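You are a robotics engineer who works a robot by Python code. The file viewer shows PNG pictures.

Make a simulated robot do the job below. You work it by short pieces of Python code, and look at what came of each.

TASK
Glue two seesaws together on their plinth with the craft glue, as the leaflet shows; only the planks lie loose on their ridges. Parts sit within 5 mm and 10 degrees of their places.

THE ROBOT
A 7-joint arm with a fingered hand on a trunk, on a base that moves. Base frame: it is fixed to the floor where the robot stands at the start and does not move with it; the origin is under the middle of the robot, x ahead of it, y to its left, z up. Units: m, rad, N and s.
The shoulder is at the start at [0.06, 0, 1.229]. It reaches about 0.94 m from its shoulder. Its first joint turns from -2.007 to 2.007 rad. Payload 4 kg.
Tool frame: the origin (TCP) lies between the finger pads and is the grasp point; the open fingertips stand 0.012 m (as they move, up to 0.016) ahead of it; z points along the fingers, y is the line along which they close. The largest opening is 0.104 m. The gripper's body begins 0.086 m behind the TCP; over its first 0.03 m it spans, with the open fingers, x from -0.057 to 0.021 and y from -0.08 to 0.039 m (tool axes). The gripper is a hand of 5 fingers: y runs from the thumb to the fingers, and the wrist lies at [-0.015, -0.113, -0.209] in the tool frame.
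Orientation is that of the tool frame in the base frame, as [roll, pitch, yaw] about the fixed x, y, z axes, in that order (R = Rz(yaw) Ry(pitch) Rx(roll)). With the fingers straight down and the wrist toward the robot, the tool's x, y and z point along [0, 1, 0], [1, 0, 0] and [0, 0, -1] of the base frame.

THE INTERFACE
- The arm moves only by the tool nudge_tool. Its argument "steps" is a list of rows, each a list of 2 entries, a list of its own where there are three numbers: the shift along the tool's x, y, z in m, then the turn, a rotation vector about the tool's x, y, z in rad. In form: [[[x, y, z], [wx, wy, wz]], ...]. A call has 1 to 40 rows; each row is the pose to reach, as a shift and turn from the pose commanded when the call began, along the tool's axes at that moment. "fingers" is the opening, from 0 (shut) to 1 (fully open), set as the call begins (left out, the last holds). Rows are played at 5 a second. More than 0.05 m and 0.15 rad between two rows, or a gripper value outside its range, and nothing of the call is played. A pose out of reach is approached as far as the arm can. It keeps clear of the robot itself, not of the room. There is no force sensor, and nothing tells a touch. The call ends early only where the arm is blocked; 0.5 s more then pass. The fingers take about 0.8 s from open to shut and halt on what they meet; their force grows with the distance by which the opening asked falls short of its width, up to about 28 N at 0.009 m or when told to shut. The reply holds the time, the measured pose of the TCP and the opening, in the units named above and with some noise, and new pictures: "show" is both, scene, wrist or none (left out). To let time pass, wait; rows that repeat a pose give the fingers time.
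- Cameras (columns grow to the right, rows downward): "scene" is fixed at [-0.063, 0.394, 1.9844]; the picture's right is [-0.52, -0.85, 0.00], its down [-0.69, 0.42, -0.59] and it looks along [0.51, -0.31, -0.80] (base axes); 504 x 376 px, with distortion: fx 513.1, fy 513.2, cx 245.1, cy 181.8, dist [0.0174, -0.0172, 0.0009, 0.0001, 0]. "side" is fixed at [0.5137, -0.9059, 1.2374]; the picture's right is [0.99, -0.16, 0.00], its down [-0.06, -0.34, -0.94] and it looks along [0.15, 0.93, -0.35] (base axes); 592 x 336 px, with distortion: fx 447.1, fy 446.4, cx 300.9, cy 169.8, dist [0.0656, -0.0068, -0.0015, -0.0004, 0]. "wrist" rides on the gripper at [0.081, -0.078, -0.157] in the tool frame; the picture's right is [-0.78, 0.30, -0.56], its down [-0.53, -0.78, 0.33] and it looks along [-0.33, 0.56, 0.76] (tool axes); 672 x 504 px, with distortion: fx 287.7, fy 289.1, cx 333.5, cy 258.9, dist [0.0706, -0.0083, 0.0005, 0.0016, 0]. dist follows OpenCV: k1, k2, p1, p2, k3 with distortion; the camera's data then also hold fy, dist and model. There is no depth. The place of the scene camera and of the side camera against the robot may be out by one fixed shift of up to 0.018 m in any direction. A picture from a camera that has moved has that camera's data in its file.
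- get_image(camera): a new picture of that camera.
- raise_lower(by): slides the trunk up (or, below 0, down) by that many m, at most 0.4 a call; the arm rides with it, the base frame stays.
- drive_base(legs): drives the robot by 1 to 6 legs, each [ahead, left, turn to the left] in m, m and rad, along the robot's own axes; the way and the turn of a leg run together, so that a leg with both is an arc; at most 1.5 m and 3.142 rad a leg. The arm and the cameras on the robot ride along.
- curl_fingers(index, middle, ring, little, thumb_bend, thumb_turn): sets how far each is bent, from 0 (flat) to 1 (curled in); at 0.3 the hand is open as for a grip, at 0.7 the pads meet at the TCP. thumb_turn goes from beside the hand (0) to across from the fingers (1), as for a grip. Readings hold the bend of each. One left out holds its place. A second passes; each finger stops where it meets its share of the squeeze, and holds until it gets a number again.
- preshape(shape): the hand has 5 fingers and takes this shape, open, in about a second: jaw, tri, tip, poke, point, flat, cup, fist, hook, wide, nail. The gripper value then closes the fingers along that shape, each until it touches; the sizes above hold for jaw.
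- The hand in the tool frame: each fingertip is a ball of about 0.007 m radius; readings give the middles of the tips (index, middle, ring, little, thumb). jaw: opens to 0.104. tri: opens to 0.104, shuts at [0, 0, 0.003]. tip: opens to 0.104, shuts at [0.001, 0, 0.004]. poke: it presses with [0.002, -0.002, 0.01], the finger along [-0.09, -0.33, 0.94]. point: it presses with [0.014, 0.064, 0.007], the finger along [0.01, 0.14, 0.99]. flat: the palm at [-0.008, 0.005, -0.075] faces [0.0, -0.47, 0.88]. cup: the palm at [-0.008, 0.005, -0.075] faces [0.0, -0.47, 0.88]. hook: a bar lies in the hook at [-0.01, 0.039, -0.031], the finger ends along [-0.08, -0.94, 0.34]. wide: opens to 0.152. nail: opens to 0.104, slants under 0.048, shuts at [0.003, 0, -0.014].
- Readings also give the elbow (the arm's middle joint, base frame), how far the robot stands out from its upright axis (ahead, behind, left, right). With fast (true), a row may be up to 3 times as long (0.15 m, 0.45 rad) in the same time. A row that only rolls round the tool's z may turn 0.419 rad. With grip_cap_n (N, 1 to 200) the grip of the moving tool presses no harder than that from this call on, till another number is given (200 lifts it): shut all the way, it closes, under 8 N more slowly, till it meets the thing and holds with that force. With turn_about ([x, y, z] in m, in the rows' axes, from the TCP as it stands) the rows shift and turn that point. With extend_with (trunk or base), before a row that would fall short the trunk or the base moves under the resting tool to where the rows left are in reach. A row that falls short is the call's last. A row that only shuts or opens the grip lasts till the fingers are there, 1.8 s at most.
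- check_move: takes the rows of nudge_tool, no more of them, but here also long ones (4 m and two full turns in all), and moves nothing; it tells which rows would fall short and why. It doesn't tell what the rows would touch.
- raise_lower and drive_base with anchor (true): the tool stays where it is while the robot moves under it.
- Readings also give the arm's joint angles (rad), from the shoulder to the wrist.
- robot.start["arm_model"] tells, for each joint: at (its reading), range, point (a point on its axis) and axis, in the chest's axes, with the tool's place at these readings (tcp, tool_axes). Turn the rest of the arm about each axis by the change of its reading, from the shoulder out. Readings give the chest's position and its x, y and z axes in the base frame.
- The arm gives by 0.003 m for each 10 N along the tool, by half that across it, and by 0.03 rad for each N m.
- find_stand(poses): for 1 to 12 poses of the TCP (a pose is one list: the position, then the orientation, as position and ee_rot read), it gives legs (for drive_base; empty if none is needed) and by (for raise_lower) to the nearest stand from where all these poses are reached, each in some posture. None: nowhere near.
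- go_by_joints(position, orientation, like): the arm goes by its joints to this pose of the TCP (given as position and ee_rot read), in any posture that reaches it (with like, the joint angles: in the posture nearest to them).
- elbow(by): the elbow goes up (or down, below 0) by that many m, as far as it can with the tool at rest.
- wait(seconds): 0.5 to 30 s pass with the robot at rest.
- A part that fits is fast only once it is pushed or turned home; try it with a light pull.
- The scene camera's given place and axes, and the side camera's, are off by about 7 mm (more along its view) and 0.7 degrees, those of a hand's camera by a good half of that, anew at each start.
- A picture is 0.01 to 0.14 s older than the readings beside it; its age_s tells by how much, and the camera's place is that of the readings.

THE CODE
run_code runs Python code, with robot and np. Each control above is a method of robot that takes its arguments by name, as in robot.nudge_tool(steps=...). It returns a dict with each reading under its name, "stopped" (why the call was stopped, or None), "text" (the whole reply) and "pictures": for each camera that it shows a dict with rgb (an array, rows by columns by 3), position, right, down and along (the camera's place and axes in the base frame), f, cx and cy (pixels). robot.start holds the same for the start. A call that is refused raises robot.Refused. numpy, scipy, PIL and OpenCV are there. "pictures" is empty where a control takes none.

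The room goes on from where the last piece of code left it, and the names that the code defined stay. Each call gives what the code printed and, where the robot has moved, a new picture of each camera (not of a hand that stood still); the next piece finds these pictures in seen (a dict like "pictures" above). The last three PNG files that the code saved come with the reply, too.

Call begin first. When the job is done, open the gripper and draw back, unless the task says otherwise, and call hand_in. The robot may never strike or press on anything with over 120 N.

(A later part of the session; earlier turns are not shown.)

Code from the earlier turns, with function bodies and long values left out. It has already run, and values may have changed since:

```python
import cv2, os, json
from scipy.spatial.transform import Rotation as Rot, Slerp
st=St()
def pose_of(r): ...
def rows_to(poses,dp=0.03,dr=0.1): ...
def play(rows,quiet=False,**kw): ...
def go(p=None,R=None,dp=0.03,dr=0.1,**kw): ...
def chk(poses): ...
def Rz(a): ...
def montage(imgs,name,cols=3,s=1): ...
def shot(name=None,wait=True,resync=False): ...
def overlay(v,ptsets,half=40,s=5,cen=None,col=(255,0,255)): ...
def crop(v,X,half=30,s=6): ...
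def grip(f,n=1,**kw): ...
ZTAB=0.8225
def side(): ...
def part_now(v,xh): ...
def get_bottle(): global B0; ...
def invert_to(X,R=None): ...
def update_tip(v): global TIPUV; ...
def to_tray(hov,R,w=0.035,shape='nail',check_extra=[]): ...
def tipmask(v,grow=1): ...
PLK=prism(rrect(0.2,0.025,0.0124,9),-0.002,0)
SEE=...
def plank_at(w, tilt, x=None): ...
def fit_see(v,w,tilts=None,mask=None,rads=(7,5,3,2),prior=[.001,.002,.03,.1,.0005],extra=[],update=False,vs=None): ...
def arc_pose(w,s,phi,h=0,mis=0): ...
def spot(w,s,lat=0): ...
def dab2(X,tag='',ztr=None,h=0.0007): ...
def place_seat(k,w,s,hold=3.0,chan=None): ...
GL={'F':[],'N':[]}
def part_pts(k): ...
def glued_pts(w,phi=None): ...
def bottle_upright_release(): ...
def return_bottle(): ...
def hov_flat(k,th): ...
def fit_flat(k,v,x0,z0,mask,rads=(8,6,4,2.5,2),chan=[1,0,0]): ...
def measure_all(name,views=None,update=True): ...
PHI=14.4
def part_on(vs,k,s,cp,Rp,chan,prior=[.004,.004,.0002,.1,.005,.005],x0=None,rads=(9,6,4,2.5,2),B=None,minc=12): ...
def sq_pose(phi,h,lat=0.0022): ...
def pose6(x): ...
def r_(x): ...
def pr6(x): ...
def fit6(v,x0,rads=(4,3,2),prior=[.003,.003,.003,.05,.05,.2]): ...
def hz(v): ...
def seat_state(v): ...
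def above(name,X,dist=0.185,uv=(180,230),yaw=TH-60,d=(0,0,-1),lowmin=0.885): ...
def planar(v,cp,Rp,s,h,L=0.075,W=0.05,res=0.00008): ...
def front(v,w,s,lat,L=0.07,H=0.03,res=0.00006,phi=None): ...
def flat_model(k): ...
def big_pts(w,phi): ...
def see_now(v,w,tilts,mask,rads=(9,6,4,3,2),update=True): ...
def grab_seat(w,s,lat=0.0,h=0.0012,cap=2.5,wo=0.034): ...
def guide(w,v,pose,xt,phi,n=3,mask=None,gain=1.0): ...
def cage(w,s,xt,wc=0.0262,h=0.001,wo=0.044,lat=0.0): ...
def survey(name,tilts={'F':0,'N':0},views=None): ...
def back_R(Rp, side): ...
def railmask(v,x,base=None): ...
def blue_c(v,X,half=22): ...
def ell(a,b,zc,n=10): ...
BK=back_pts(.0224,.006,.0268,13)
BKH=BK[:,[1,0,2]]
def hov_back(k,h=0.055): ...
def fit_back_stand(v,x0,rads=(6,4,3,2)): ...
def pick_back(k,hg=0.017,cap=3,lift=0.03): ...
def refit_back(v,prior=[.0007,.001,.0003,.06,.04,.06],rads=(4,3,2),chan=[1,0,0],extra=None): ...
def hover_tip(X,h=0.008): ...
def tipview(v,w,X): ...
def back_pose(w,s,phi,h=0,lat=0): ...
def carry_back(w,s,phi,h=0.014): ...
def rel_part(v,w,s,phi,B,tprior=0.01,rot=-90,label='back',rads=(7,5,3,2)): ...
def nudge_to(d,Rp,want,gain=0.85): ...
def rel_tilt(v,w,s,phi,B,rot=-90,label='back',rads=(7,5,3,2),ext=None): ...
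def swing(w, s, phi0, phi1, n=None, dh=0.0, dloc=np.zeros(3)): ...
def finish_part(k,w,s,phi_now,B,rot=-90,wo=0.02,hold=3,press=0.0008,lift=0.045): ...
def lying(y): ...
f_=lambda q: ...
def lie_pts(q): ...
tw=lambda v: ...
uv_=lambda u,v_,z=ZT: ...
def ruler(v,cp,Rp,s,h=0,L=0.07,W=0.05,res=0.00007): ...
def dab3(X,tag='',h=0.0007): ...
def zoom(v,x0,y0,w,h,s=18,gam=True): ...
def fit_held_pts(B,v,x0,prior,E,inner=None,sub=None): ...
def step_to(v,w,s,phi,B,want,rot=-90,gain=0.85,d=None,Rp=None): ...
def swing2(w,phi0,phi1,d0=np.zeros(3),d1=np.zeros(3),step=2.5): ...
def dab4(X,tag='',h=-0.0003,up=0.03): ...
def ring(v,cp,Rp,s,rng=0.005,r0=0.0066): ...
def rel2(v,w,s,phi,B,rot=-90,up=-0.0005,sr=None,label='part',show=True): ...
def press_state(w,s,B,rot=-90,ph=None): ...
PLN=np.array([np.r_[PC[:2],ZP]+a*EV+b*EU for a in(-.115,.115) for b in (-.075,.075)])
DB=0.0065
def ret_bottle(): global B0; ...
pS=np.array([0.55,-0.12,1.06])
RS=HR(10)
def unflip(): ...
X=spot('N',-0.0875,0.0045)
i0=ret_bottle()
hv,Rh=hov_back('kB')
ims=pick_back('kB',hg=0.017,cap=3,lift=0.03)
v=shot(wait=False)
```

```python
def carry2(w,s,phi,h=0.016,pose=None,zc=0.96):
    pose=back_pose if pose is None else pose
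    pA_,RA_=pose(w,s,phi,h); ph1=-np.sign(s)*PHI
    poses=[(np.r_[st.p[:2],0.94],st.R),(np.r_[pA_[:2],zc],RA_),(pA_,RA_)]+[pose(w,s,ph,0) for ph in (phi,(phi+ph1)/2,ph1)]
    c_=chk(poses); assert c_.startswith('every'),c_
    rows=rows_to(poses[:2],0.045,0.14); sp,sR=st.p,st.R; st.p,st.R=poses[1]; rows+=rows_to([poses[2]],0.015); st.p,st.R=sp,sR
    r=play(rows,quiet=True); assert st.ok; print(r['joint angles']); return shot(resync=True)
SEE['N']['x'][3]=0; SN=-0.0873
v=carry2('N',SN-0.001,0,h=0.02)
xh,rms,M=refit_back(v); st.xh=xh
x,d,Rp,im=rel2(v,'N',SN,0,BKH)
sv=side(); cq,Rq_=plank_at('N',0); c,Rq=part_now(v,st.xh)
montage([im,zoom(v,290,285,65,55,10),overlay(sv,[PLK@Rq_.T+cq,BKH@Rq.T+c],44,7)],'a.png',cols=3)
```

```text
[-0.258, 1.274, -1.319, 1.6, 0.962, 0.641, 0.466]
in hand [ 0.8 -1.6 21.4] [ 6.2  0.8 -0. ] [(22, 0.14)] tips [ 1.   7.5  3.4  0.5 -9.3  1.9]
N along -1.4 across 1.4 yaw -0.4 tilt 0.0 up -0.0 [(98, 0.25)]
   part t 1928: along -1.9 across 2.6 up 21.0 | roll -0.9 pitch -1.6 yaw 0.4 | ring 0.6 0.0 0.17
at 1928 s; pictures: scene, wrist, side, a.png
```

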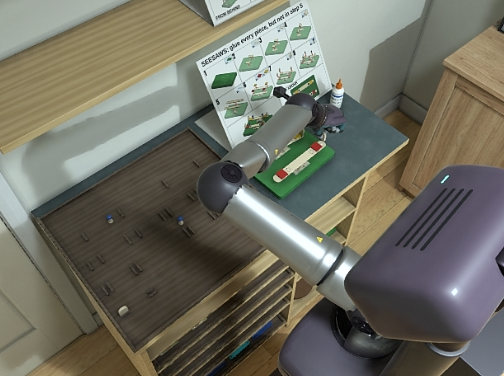

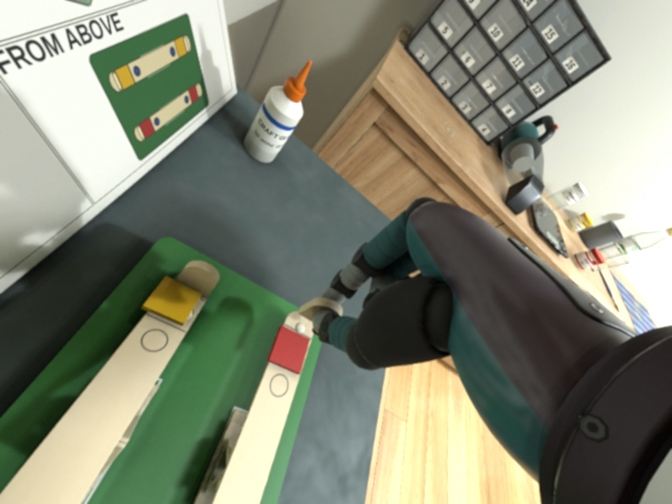

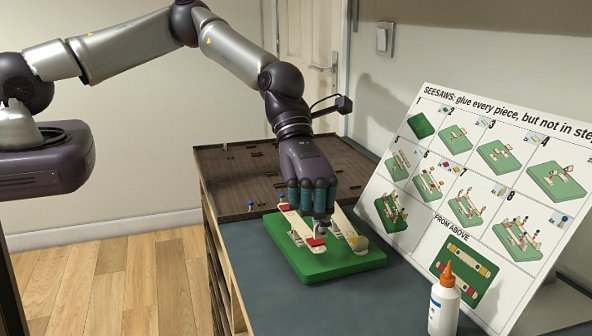

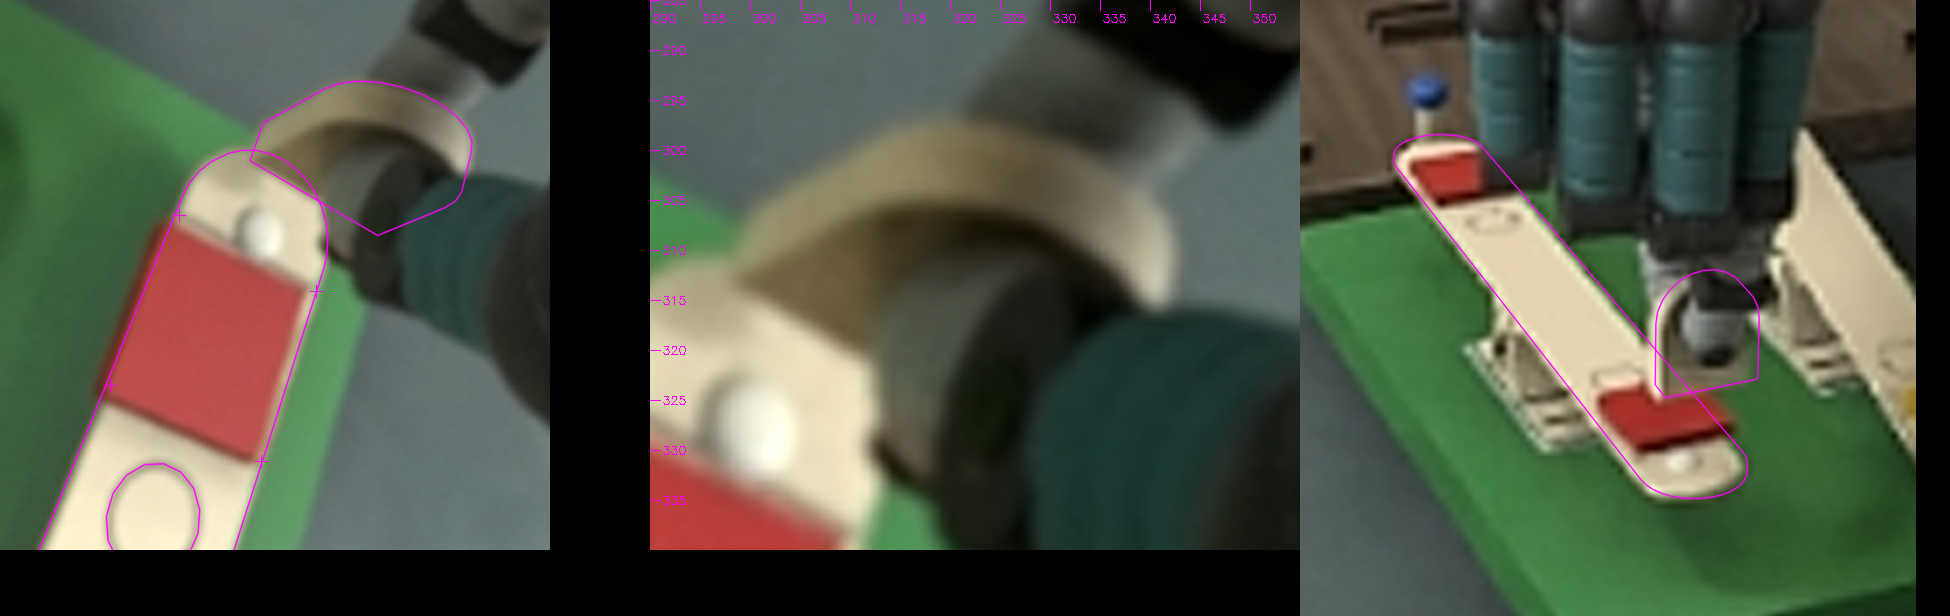

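```python
def aim(v,d,Rp,want,rot=-90,g=0.7):
    c,Rq=part_now(v,st.xh); D=Rot.from_rotvec(Rot.from_matrix(Rp@Rz(rot)@Rq.T).as_rotvec()*g).as_matrix()
    e=np.array(want)-d; e[:2]*=0.9; c0=st.p+st.R@st.xh[:3]; Rn=D@st.R
    go(c0+Rp@e-Rn@st.xh[:3],Rn,dp=0.005,quiet=True); return shot()
v=aim(v,d,Rp,[0,0,0.007]); x,d,Rp,i0=rel2(v,'N',SN,0,BKH)
v=nudge_to(d,Rp,[0,0,0.0022]); v=shot(); x,d,Rp,i1=rel2(v,'N',SN,0,BKH)
assert abs(d[0])<0.0025 and abs(d[1])<0.0025
swing2('N',0,0.85*PHI,d0=[-0.6*d[0],-0.6*d[1],-d[2]],step=2.5); v=shot(); print(st.last['joint angles'])
x,d,Rp,i2=rel2(v,'N',SN,0.85*PHI,BKH)
c,Rq=part_now(v,st.xh); X,Rp_=arc_pose('N',SN,PHI); print('over rest',Rp_.T@(c-X)*1000,'err',Rp_.T@(v['p']-st.p)*1000)
sv=side(); cq,Rq_=plank_at('N',0.85*PHI)
montage([i0,i1,i2,overlay(sv,[PLK@Rq_.T+cq,BKH@Rq.T+c],46,6)],'a.png',cols=2)
```

```text
N along -1.4 across 0.4 yaw -0.5 tilt 0.0 up -0.0 [(107, 0.29)]
   part t 1929: along -0.3 across 0.3 up 7.4 | roll -0.0 pitch -0.7 yaw 0.0 | ring 0.6 0.0 0.18
N along -1.3 across 0.3 yaw -0.6 tilt 0.0 up -0.0 [(104, 0.4)]
   part t 1930: along -0.6 across 0.3 up 1.4 | roll -0.0 pitch -0.8 yaw 0.1 | ring 0.2 0.0 0.18
[-0.108, 1.243, -1.192, 1.506, 0.976, 0.737, 0.403]
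N along -1.3 across 1.5 yaw -0.4 tilt 12.2 up -0.0 [(87, 0.43)]
   part t 1933: along 0.1 across -0.5 up 0.3 | roll -0.0 pitch -0.4 yaw 0.1 | ring -1.2 0.2 0.17
over rest [-1.0247  0.5256  3.16  ] err [-2.0733  0.3576  0.0311]
at 1933 s; pictures: scene, wrist, side, a.png
```

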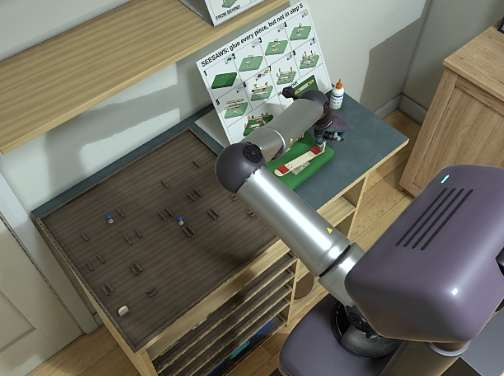

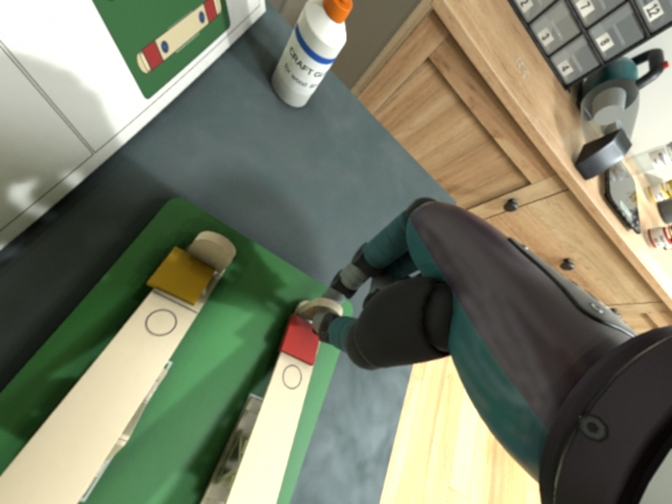

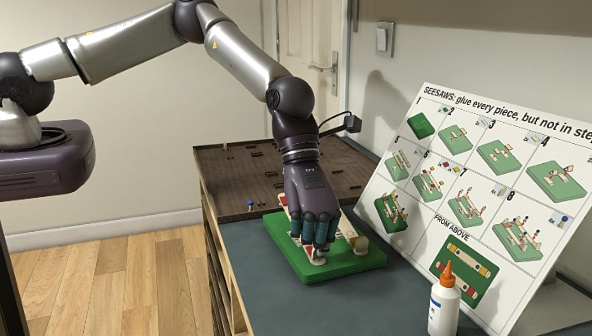

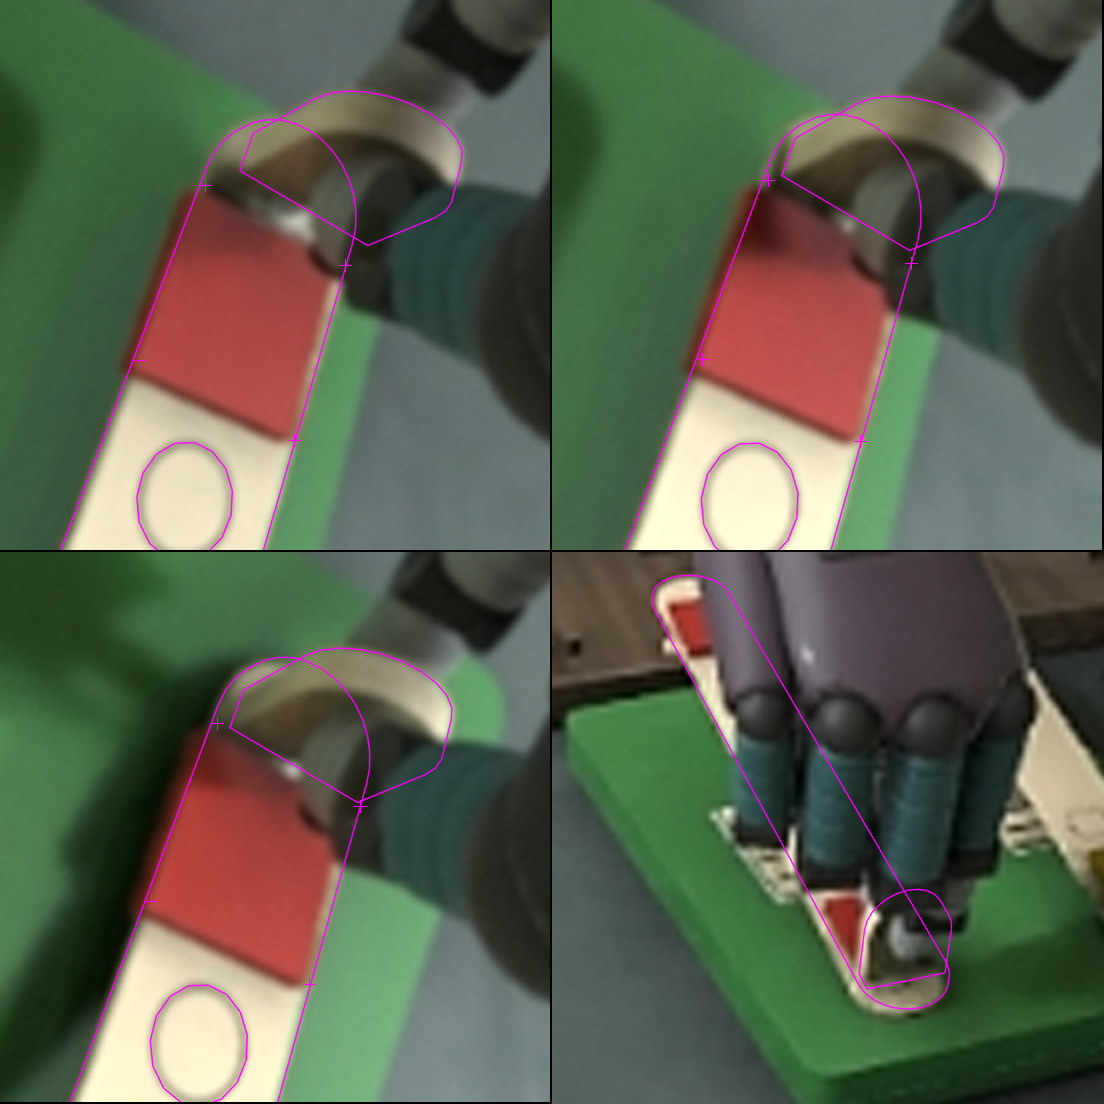

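```python
def press_home(w,s,B,rot=-90,target=-0.0012,n=3):
    ims=[]
    for i in range(n):
        v,d,h,Rp_,im=press_state(w,s,B,rot); ims.append(zoom(v,285,285,65,60,8))
        if h[2]<target+0.0005: break
        go(st.p-Rp_[:,2]*min(h[2]-target,0.0013),quiet=True)
    else:
        v,d,h,Rp_,im=press_state(w,s,B,rot); ims.append(zoom(v,285,285,65,60,8))
    return v,Rp_,ims+[im]
swing2('N',0.85*PHI,PHI,d1=[0,0,0.0])
v,Rp_,ims=press_home('N',SN,BKH)
sv=side(); cq,Rq_=plank_at('N',PHI)
montage(ims+[overlay(sv,[PLK@Rq_.T+cq],44,6)],'a.png',cols=3)
```

```text
N along -1.3 across -0.3 yaw -1.0 tilt 14.4 up -0.0 [(103, 0.09)]
   part t 1934: along 1.1 across 1.2 up 2.1 | roll 0.3 pitch -0.4 yaw 0.6 | ring -2.4 0.0 0.20
   over rest [-1.5  1.3  1.6] err [-2.4  1.1  1.7] tips [ 1.   7.5  3.4  0.5 -9.3  1.9]
N along -1.3 across 1.1 yaw -1.4 tilt 14.4 up -0.0 [(92, 0.29)]
   part t 1935: along 0.6 across 0.7 up -0.7 | roll 0.3 pitch -0.4 yaw 1.1 | ring -2.2 0.2 0.19
   over rest [-1.7  1.3 -1.2] err [-2.6  1.1  0.2] tips [ 1.   7.5  3.4  0.5 -9.3  1.9]
at 1935 s; pictures: scene, wrist, side, a.png
```

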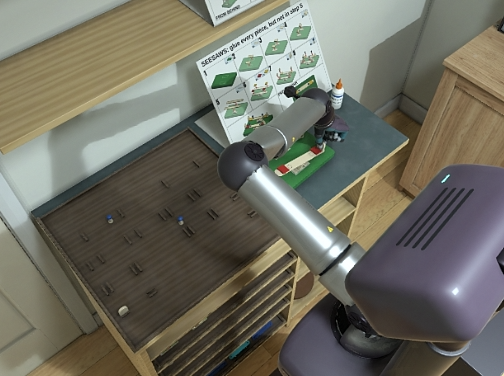

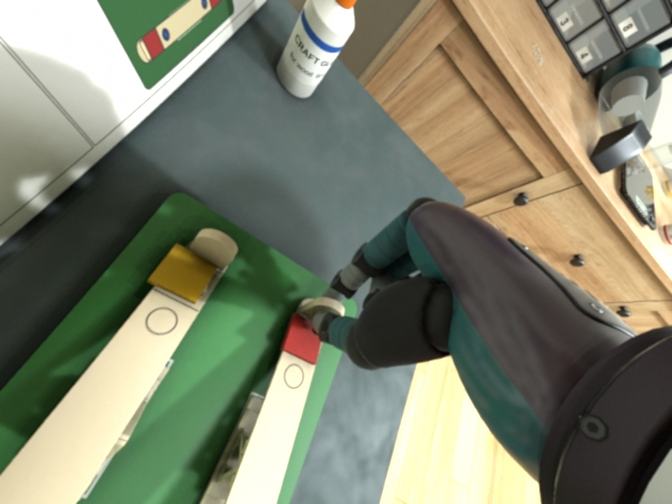

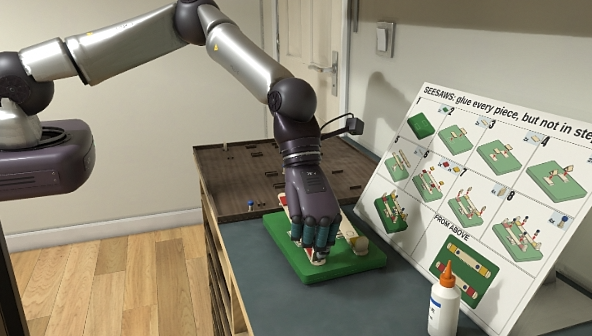

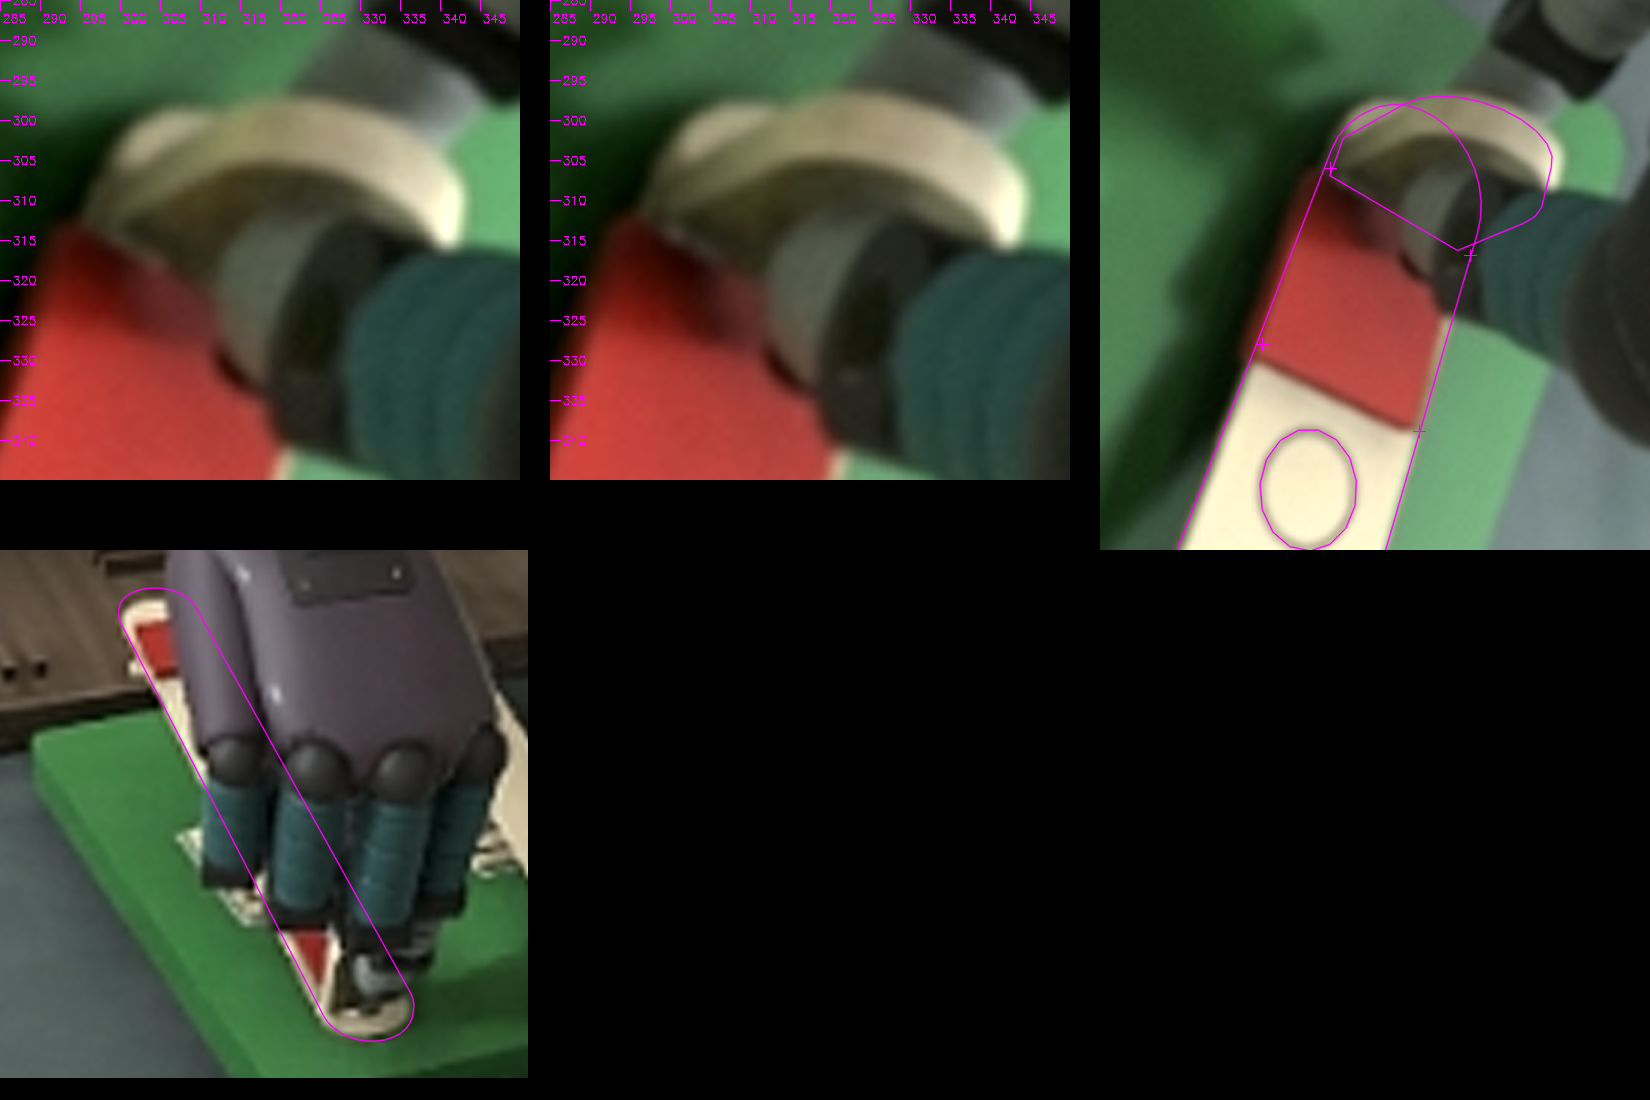

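```python
def hold_release(w,s,T=30,wo=0.014):
    st.last=robot.wait(seconds=T); va=shot(wait=False)
    grip(wo/0.104); st.last=robot.wait(seconds=0.7); vb=shot(wait=False); sb=side(); cq,Rq_=plank_at(w,-np.sign(s)*PHI)
    montage([zoom(va,285,285,65,60,9),zoom(vb,285,285,65,60,9),overlay(sb,[PLK@Rq_.T+cq],44,7)],'a.png',cols=3); return vb
vb=hold_release('N',SN)
```

```text
at 1967 s; pictures: scene, wrist, side, a.png
```

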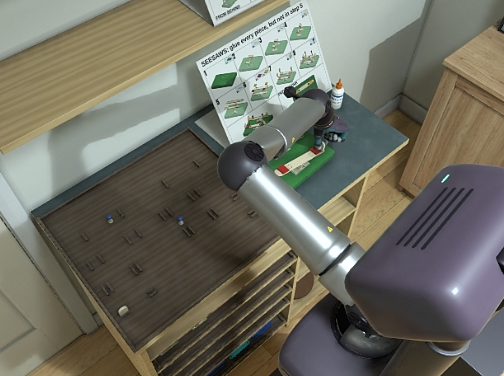

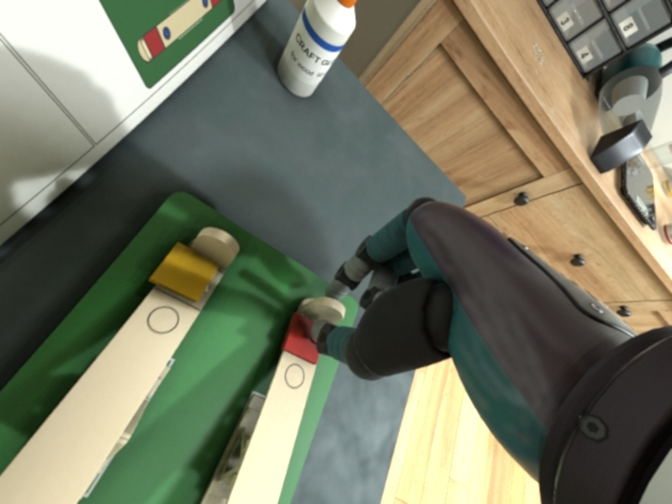

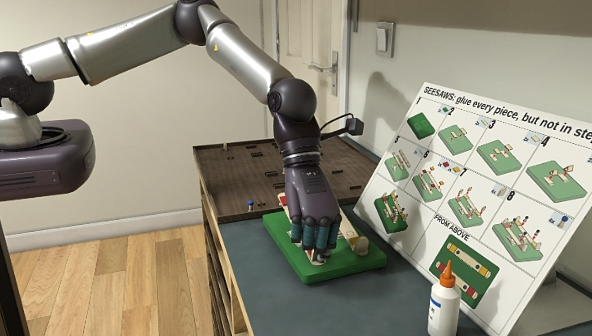

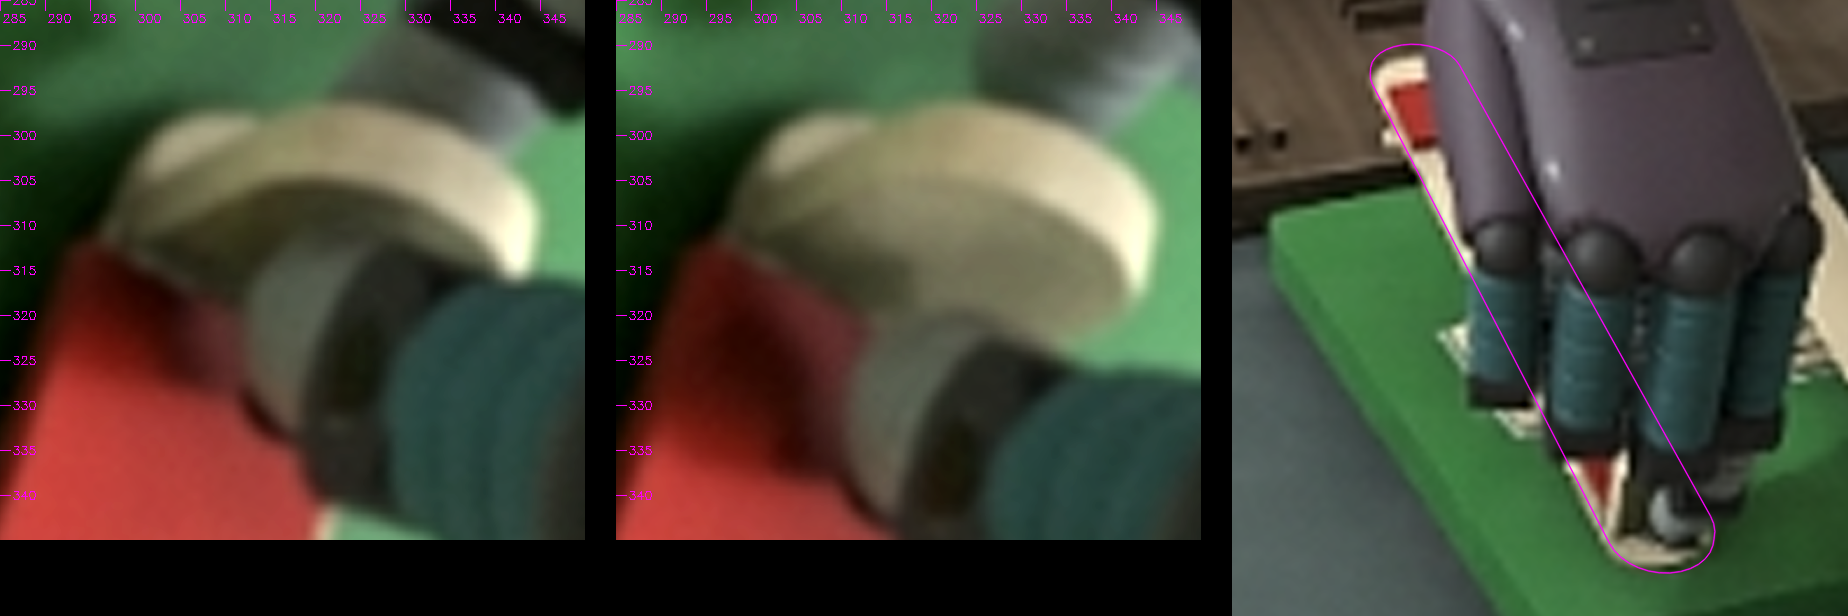

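```python
def leave(w,k,s,Rp_):
    grip(0.022/0.104); go(st.p+0.02*Rp_[:,2],dp=0.005,quiet=True); go(st.p+[0,0,0.05],dp=0.012,quiet=True); GL[w].append((k,s)); return shot(resync=True)
def ring_fit(v,w,phi,B=None):
    v['mask']=tipmask(v); SEE[w]['x'][4]=0
    x,(cp,Rp)=fit_see(v,w,tilts=(phi,),extra=big_pts(w,phi),prior=[.001,.003,.02,.01,.0001],rads=(7,5,3,2))
    rs=[ring(v,cp,Rp,s_) for s_ in (-.046,.046)]; print('   rings',[(round(a*1e3,1),round(b*1e3,1),round(c,2)) for a,b,c in rs]); return x,cp,Rp,rs
v1=leave('N','kB',-0.0868,Rp_); SEE['N']['x'][3]=np.radians(PHI)
x,cp,Rp,rs=ring_fit(v1,'N',14)
v2=above('b3',spot('N',0.02),dist=0.255,lowmin=0.93,uv=(200,230))
x,cp,Rp,rs=ring_fit(v2,'N',14); xf_,cf,Rf,rsf=ring_fit(v2,'F',13.6)
montage([overlay(v1,[(BK+[-0.0868,0,0])@Rp.T+cp],40,8),overlay(v2,[PLK@Rp.T+cp,PLK@Rf.T+cf,PLN],180,2)],'a.png',cols=2)
```

```text
N along -1.3 across 0.5 yaw -0.4 tilt 13.9 up -0.0 [(105, 0.09)]
   rings [(np.float64(-1.0), np.float64(-0.2), 0.09), (np.float64(-5.0), np.float64(-5.0), 0.15)]
b3 low 0.958 leaflet 0.469 bottle 0.218
N along -1.9 across -0.4 yaw -0.5 tilt 14.2 up 0.0 [(132, 0.26)]
   rings [(np.float64(-0.2), np.float64(-0.4), 0.1), (np.float64(-0.0), np.float64(-0.4), 0.17)]
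F along -1.3 across 1.2 yaw -0.7 tilt 13.6 up -0.0 [(161, 0.13)]
   rings [(np.float64(0.8), np.float64(-0.8), 0.12), (np.float64(0.2), np.float64(-0.8), 0.18)]
at 1974 s; pictures: scene, wrist, side, a.png
```

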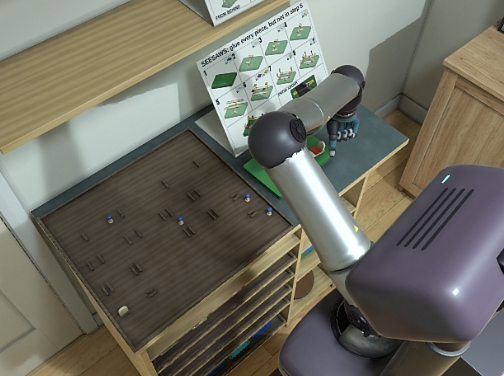

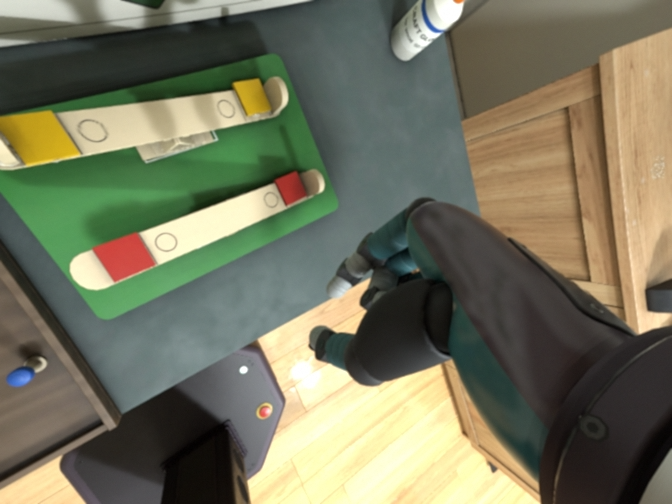

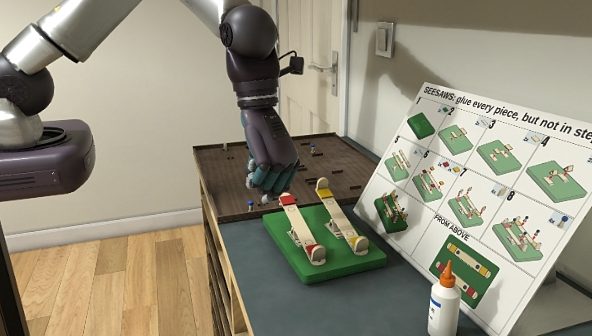

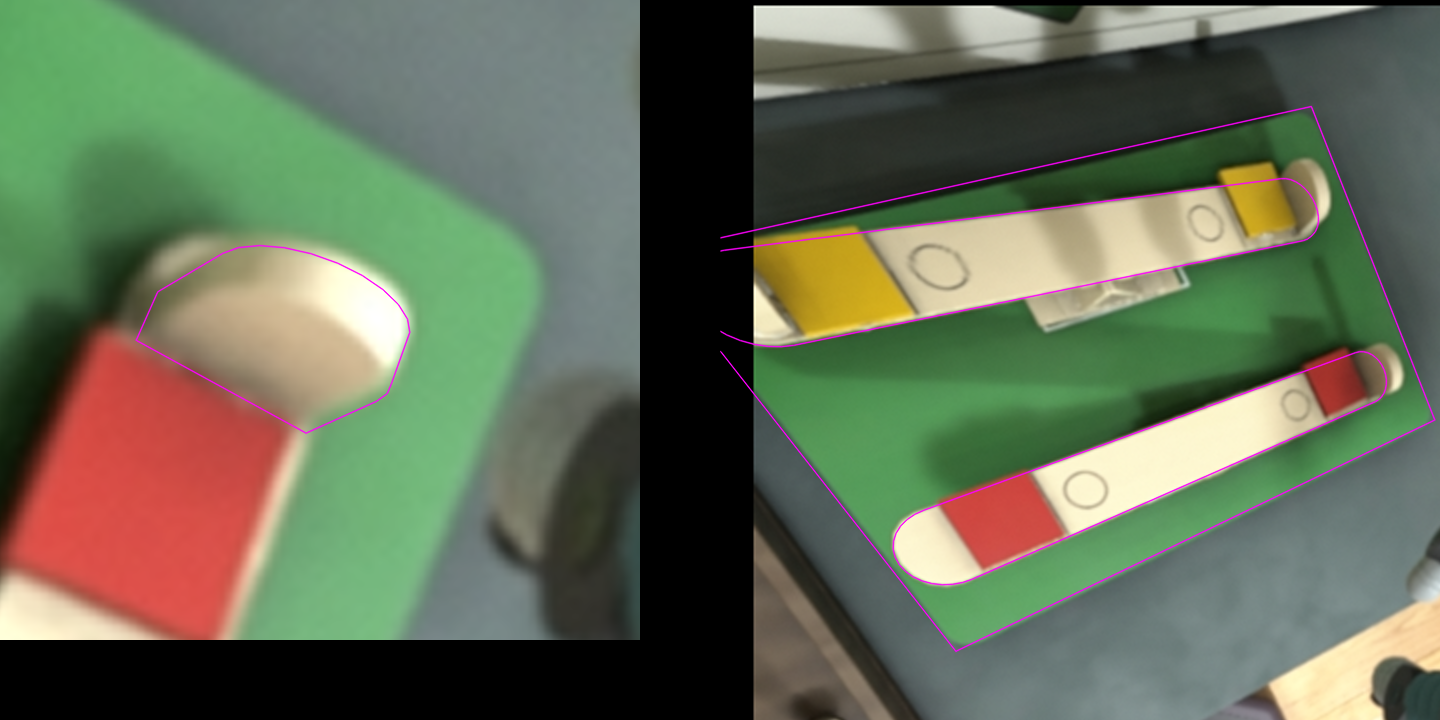

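```python
SEE['N']['x'][:]=[-0.0021,0.0005,np.radians(-0.45),np.radians(14.2),0]
def fetch():
    try: return get_bottle()
    except AssertionError as e:
        if st.last['shape']=='tri': raise
        path=[(st.p+[0,0,0.04],st.R),(pS,RS)]; assert chk(path).startswith('every'); play(rows_to(path,0.04,0.14),quiet=True)
        r=robot.go_by_joints(position=[float(a) for a in pS],orientation=[float(a) for a in Rot.from_matrix(RS).as_euler('xyz')],like=[-0.351,0.108,-1.021,2.039,-2.332,-0.663,1.934]); st.last=r; st.p,st.R=pose_of(r); print('posture',r['joint angles'])
        return get_bottle()
X=spot('N',0.0893,0.0055)
i0=fetch(); print(st.last['joint angles'])
v=invert_to(X); update_tip(v); v=hover_tip(X,0.007)
montage([i0,tipview(v,'N',X),crop(side(),X,25,12)],'a.png',cols=3,s=0.85)
```

```text
every row is in reach
t 1978.6 pos [ 0.6666 -0.5204  0.9817] err mm [ 1.1 -1.1  2. ] rot 0.005 w 0.0192
bottle [ 0.7856 -0.4616  0.8224] [ 0.0016  0.0019 -0.0001] 0.31658821697168094
w 0.0284 prior tip [ 0.0585 -0.002  -0.0114] fit (array([ 0.0588, -0.0014, -0.0133]), array([ 0.9722, -0.0091, -0.2341]), 0.17952301451504127)
[0.862, 1.358, -0.272, 1.023, 2.417, 0.915, -0.993]
t 1998.3 pos [ 0.6603 -0.1322  1.011 ] err mm [1.5 1.6 2.4] rot 0.0035 w 0.0285
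[-0.3, 1.274, -1.723, 1.986, 2.431, 2.032, -3.028] [0.4453, 0.1375, 1.1083]
tip-X [0.5 0.  8.7]
at 2002 s; pictures: scene, wrist, side, a.png
```

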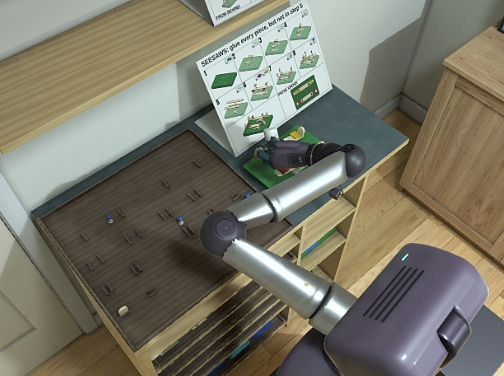

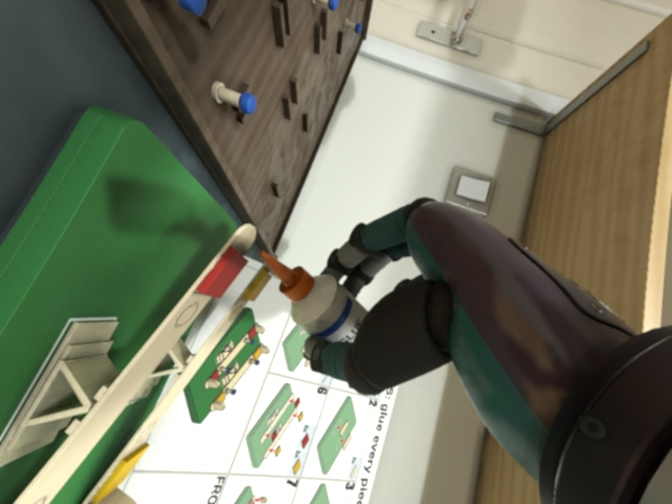

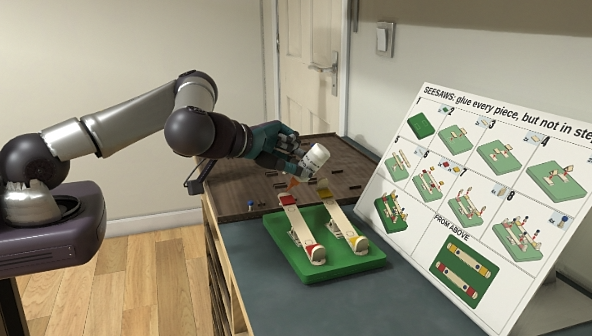

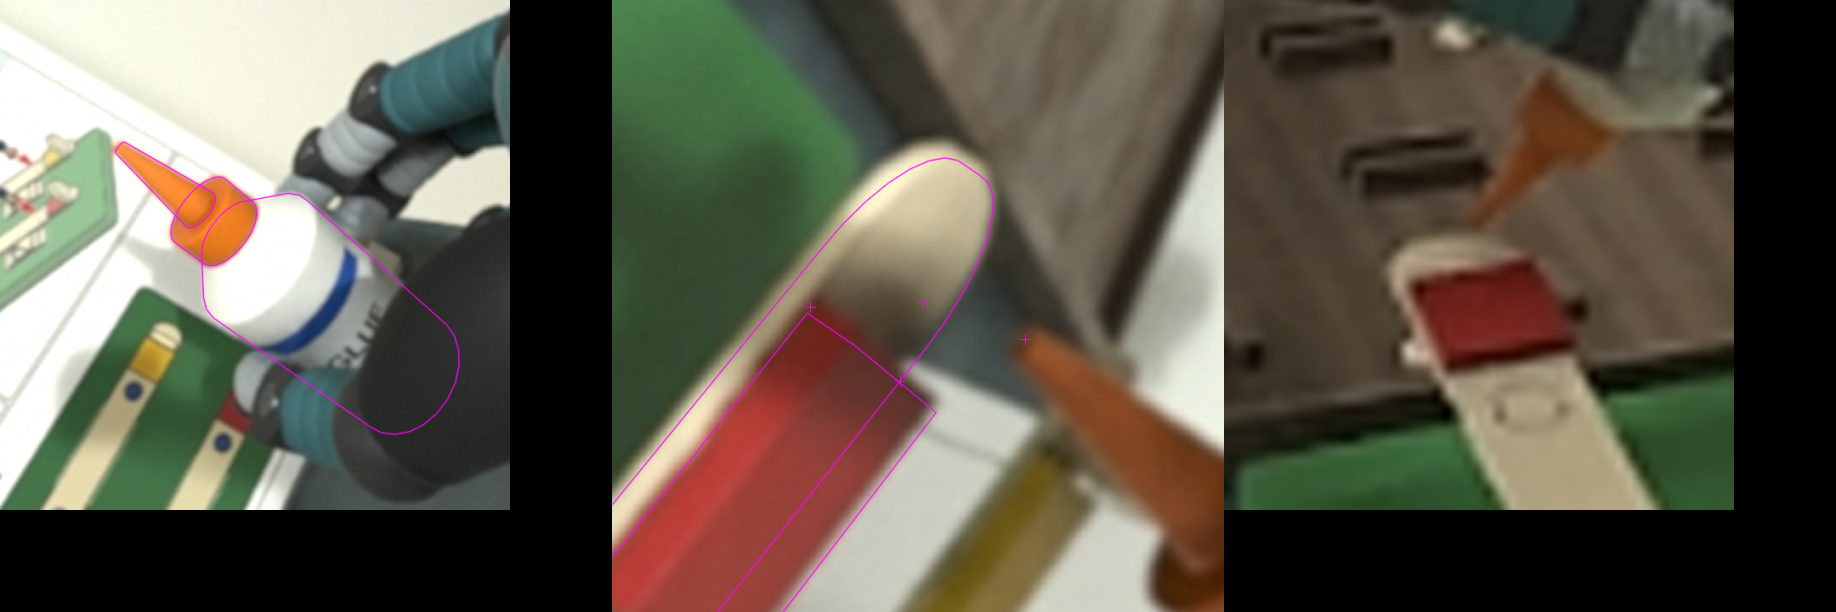

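```python
print(st.last['chest position'],st.last['trunk travel left (down, up)'],st.last['robot x, y, heading'])
X=spot('N',0.0902,0.005)-[0,0,0.0005]
ims,v=dab4(X,'kNL',h=0.0)
montage(ims,'a.png',cols=3); print(st.last['chest position'])
```

```text
[0.0912, -0.0258, 0.9469] [-0.676, 0.314] [0.0889, -0.0222, 0.169]
dab kNL 2005.4 off mm [-0.3  0.3 -1.1]
[0.0918, -0.0246, 0.9546]
at 2007 s; pictures: scene, wrist, side, a.png
```

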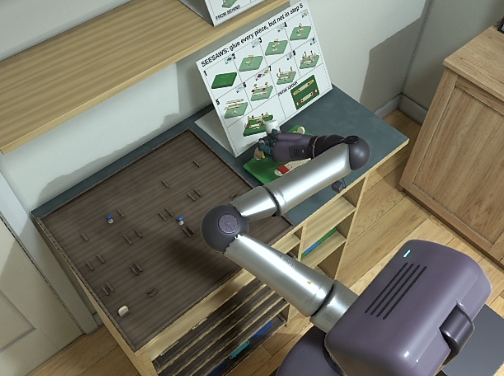

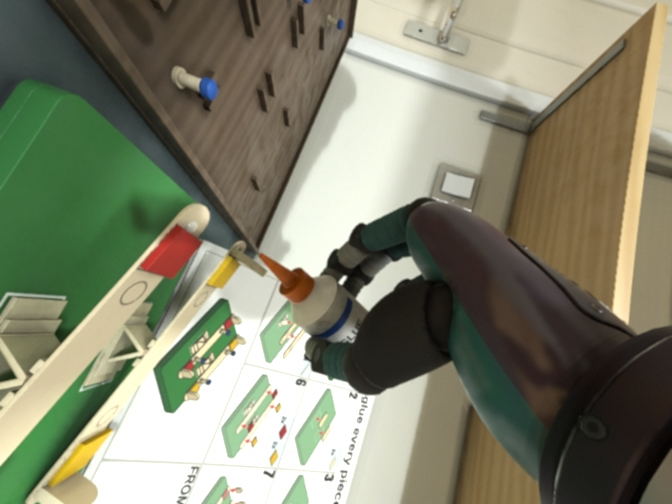

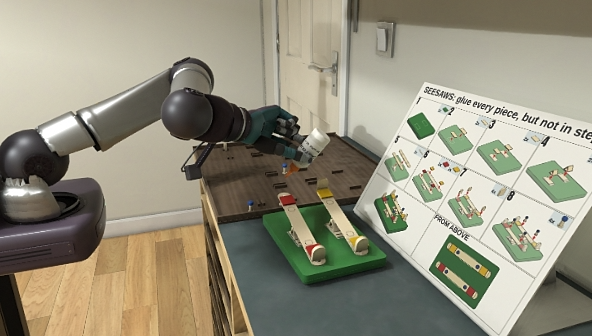

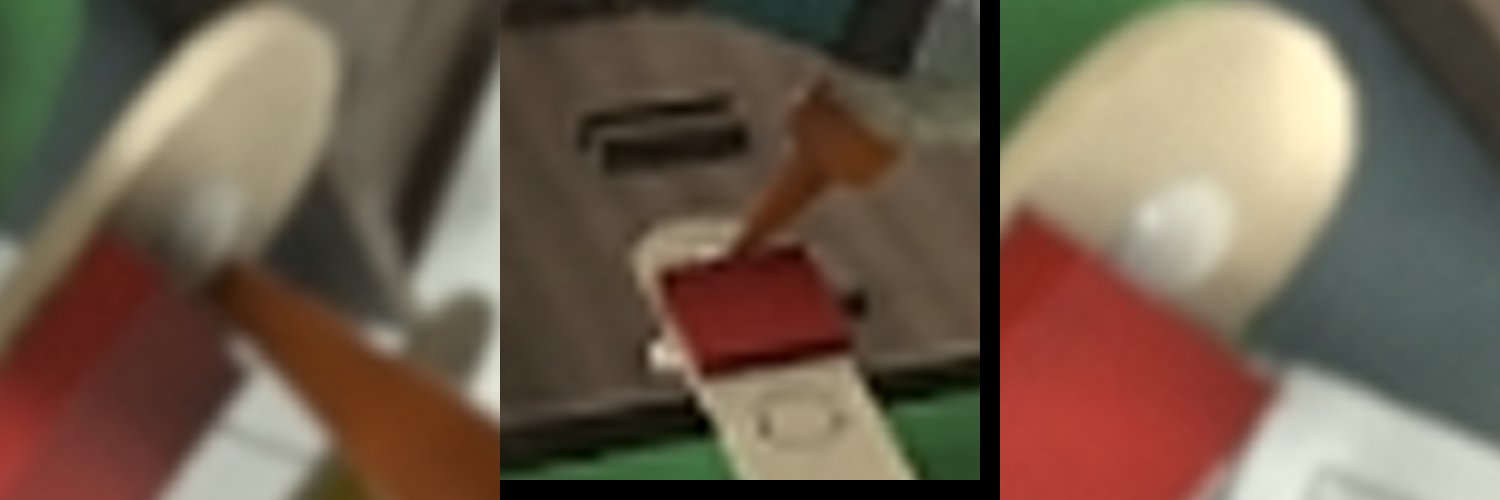

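```python
i0=ret_bottle(); print(st.last['joint angles'],st.last['chest position'])
hv,Rh=hov_back('kA'); to_tray(hv,Rh,w=0.024,shape='tip',check_extra=[(hv-[0,0,0.04],Rh)]); assert st.ok; print(st.last['joint angles'],st.last['chest position'])
ims=pick_back('kA',hg=0.017,cap=3,lift=0.03)
v=shot(wait=False)
montage([cv2.resize(i0,(400,400))]+ims+[zoom(v,295,290,57,45,7)],'a.png',cols=3)
```

```text
base [ 0.792  -0.4602  0.8332] axis [-0.052  -0.0252  0.9983] e 0.19449866093550838
bottle at [ 0.7896 -0.4599  0.8224] [0.0002 0.0004 1.    ] 0.3571183452525304 t 2019.1
[1.815, 1.845, 1.71, 1.23, 2.122, -0.291, -2.566] [0.0901, -0.0278, 1.0869]
[0.08, 1.52, 1.546, 1.803, 0.962, -1.644, -1.424] [0.0917, -0.0237, 1.0851]
kA seen [-0.  -1.3] 8.9 [(28, 0.11)]
open: base in tool [-0.1 -0.8 21. ] [(36, 0.06)]
closed w 0.0042 tips [ 1.4  9.4  3.7  0.5 -7.4  3.3] base z 20.8
held t 2033.9 [-0.1 -0.1 20.8] [ 5.8  3.  -0.8] [(25, 0.22)] tips [ 1.4  9.4  3.7  0.5 -7.4  3.3]
at 2034 s; pictures: scene, wrist, side, a.png
```

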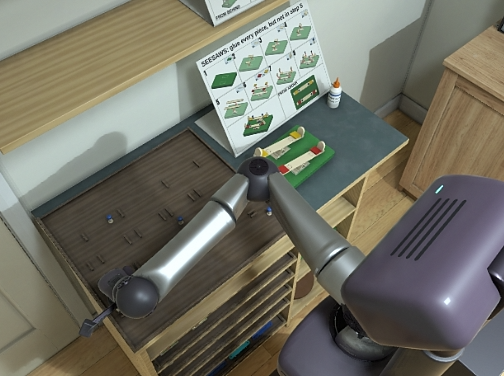

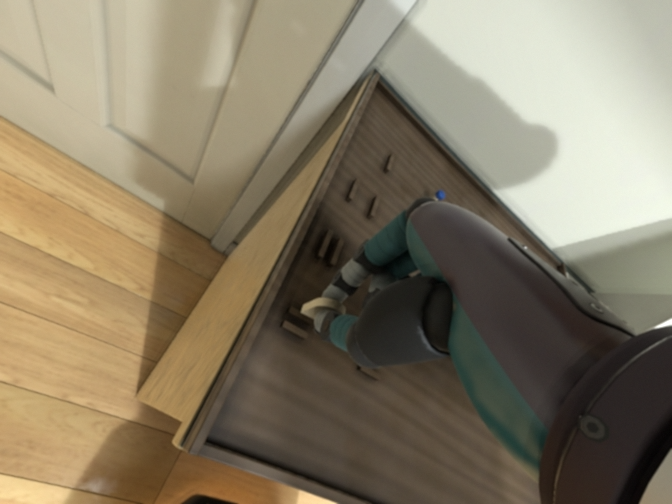

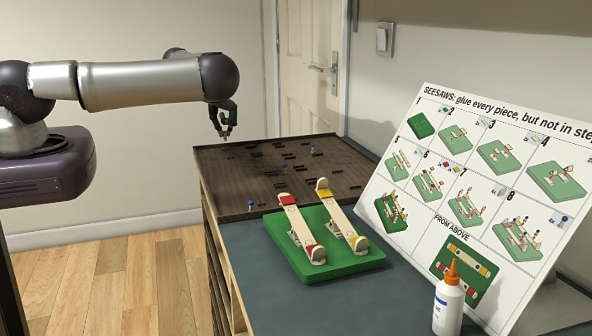

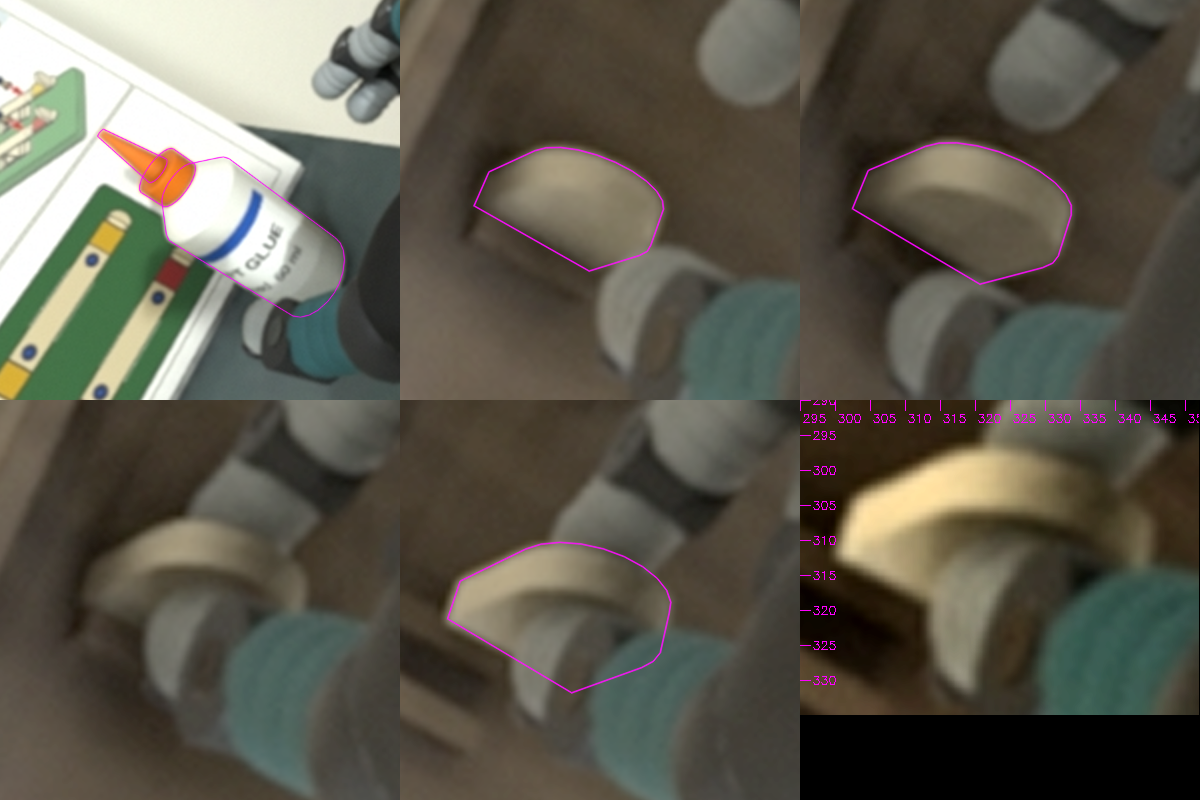

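```python
B0=np.array([0.7912,-0.4595,ZTAB])
SN=0.0883; PH0=14.2
v=carry2('N',SN+0.002,PH0,h=0.018,zc=0.97); print(st.last['elbow'],st.last['chest position'])
xh,rms,M=refit_back(v,prior=[.0007,.001,.0003,.06,.02,.06]); st.xh=xh
x,d,Rp,im=rel2(v,'N',SN,PH0,BKH)
sv=side(); cq,Rq_=plank_at('N',PH0); c,Rq=part_now(v,st.xh)
montage([im,zoom(v,290,285,65,55,10),overlay(sv,[PLK@Rq_.T+cq,BKH@Rq.T+c],52,6)],'a.png',cols=3)
```

```text
[1.126, 1.147, 1.403, 1.719, 1.569, -1.649, -1.049]
[0.3317, -0.2757, 1.2266] [0.0908, -0.0262, 1.0827]
in hand [ 0.7 -0.3 20.9] [5.1 3.1 0.4] [(23, 0.17)] tips [ 1.4  9.4  3.7  0.4 -7.9  2.9]
N along -2.9 across -0.2 yaw -0.4 tilt 14.2 up -0.0 [(88, 0.2)]
   part t 2039: along -0.0 across -0.2 up 16.8 | roll -0.4 pitch 0.5 yaw -1.6 | ring -0.0 -0.2 0.10
at 2039 s; pictures: scene, wrist, side, a.png
```

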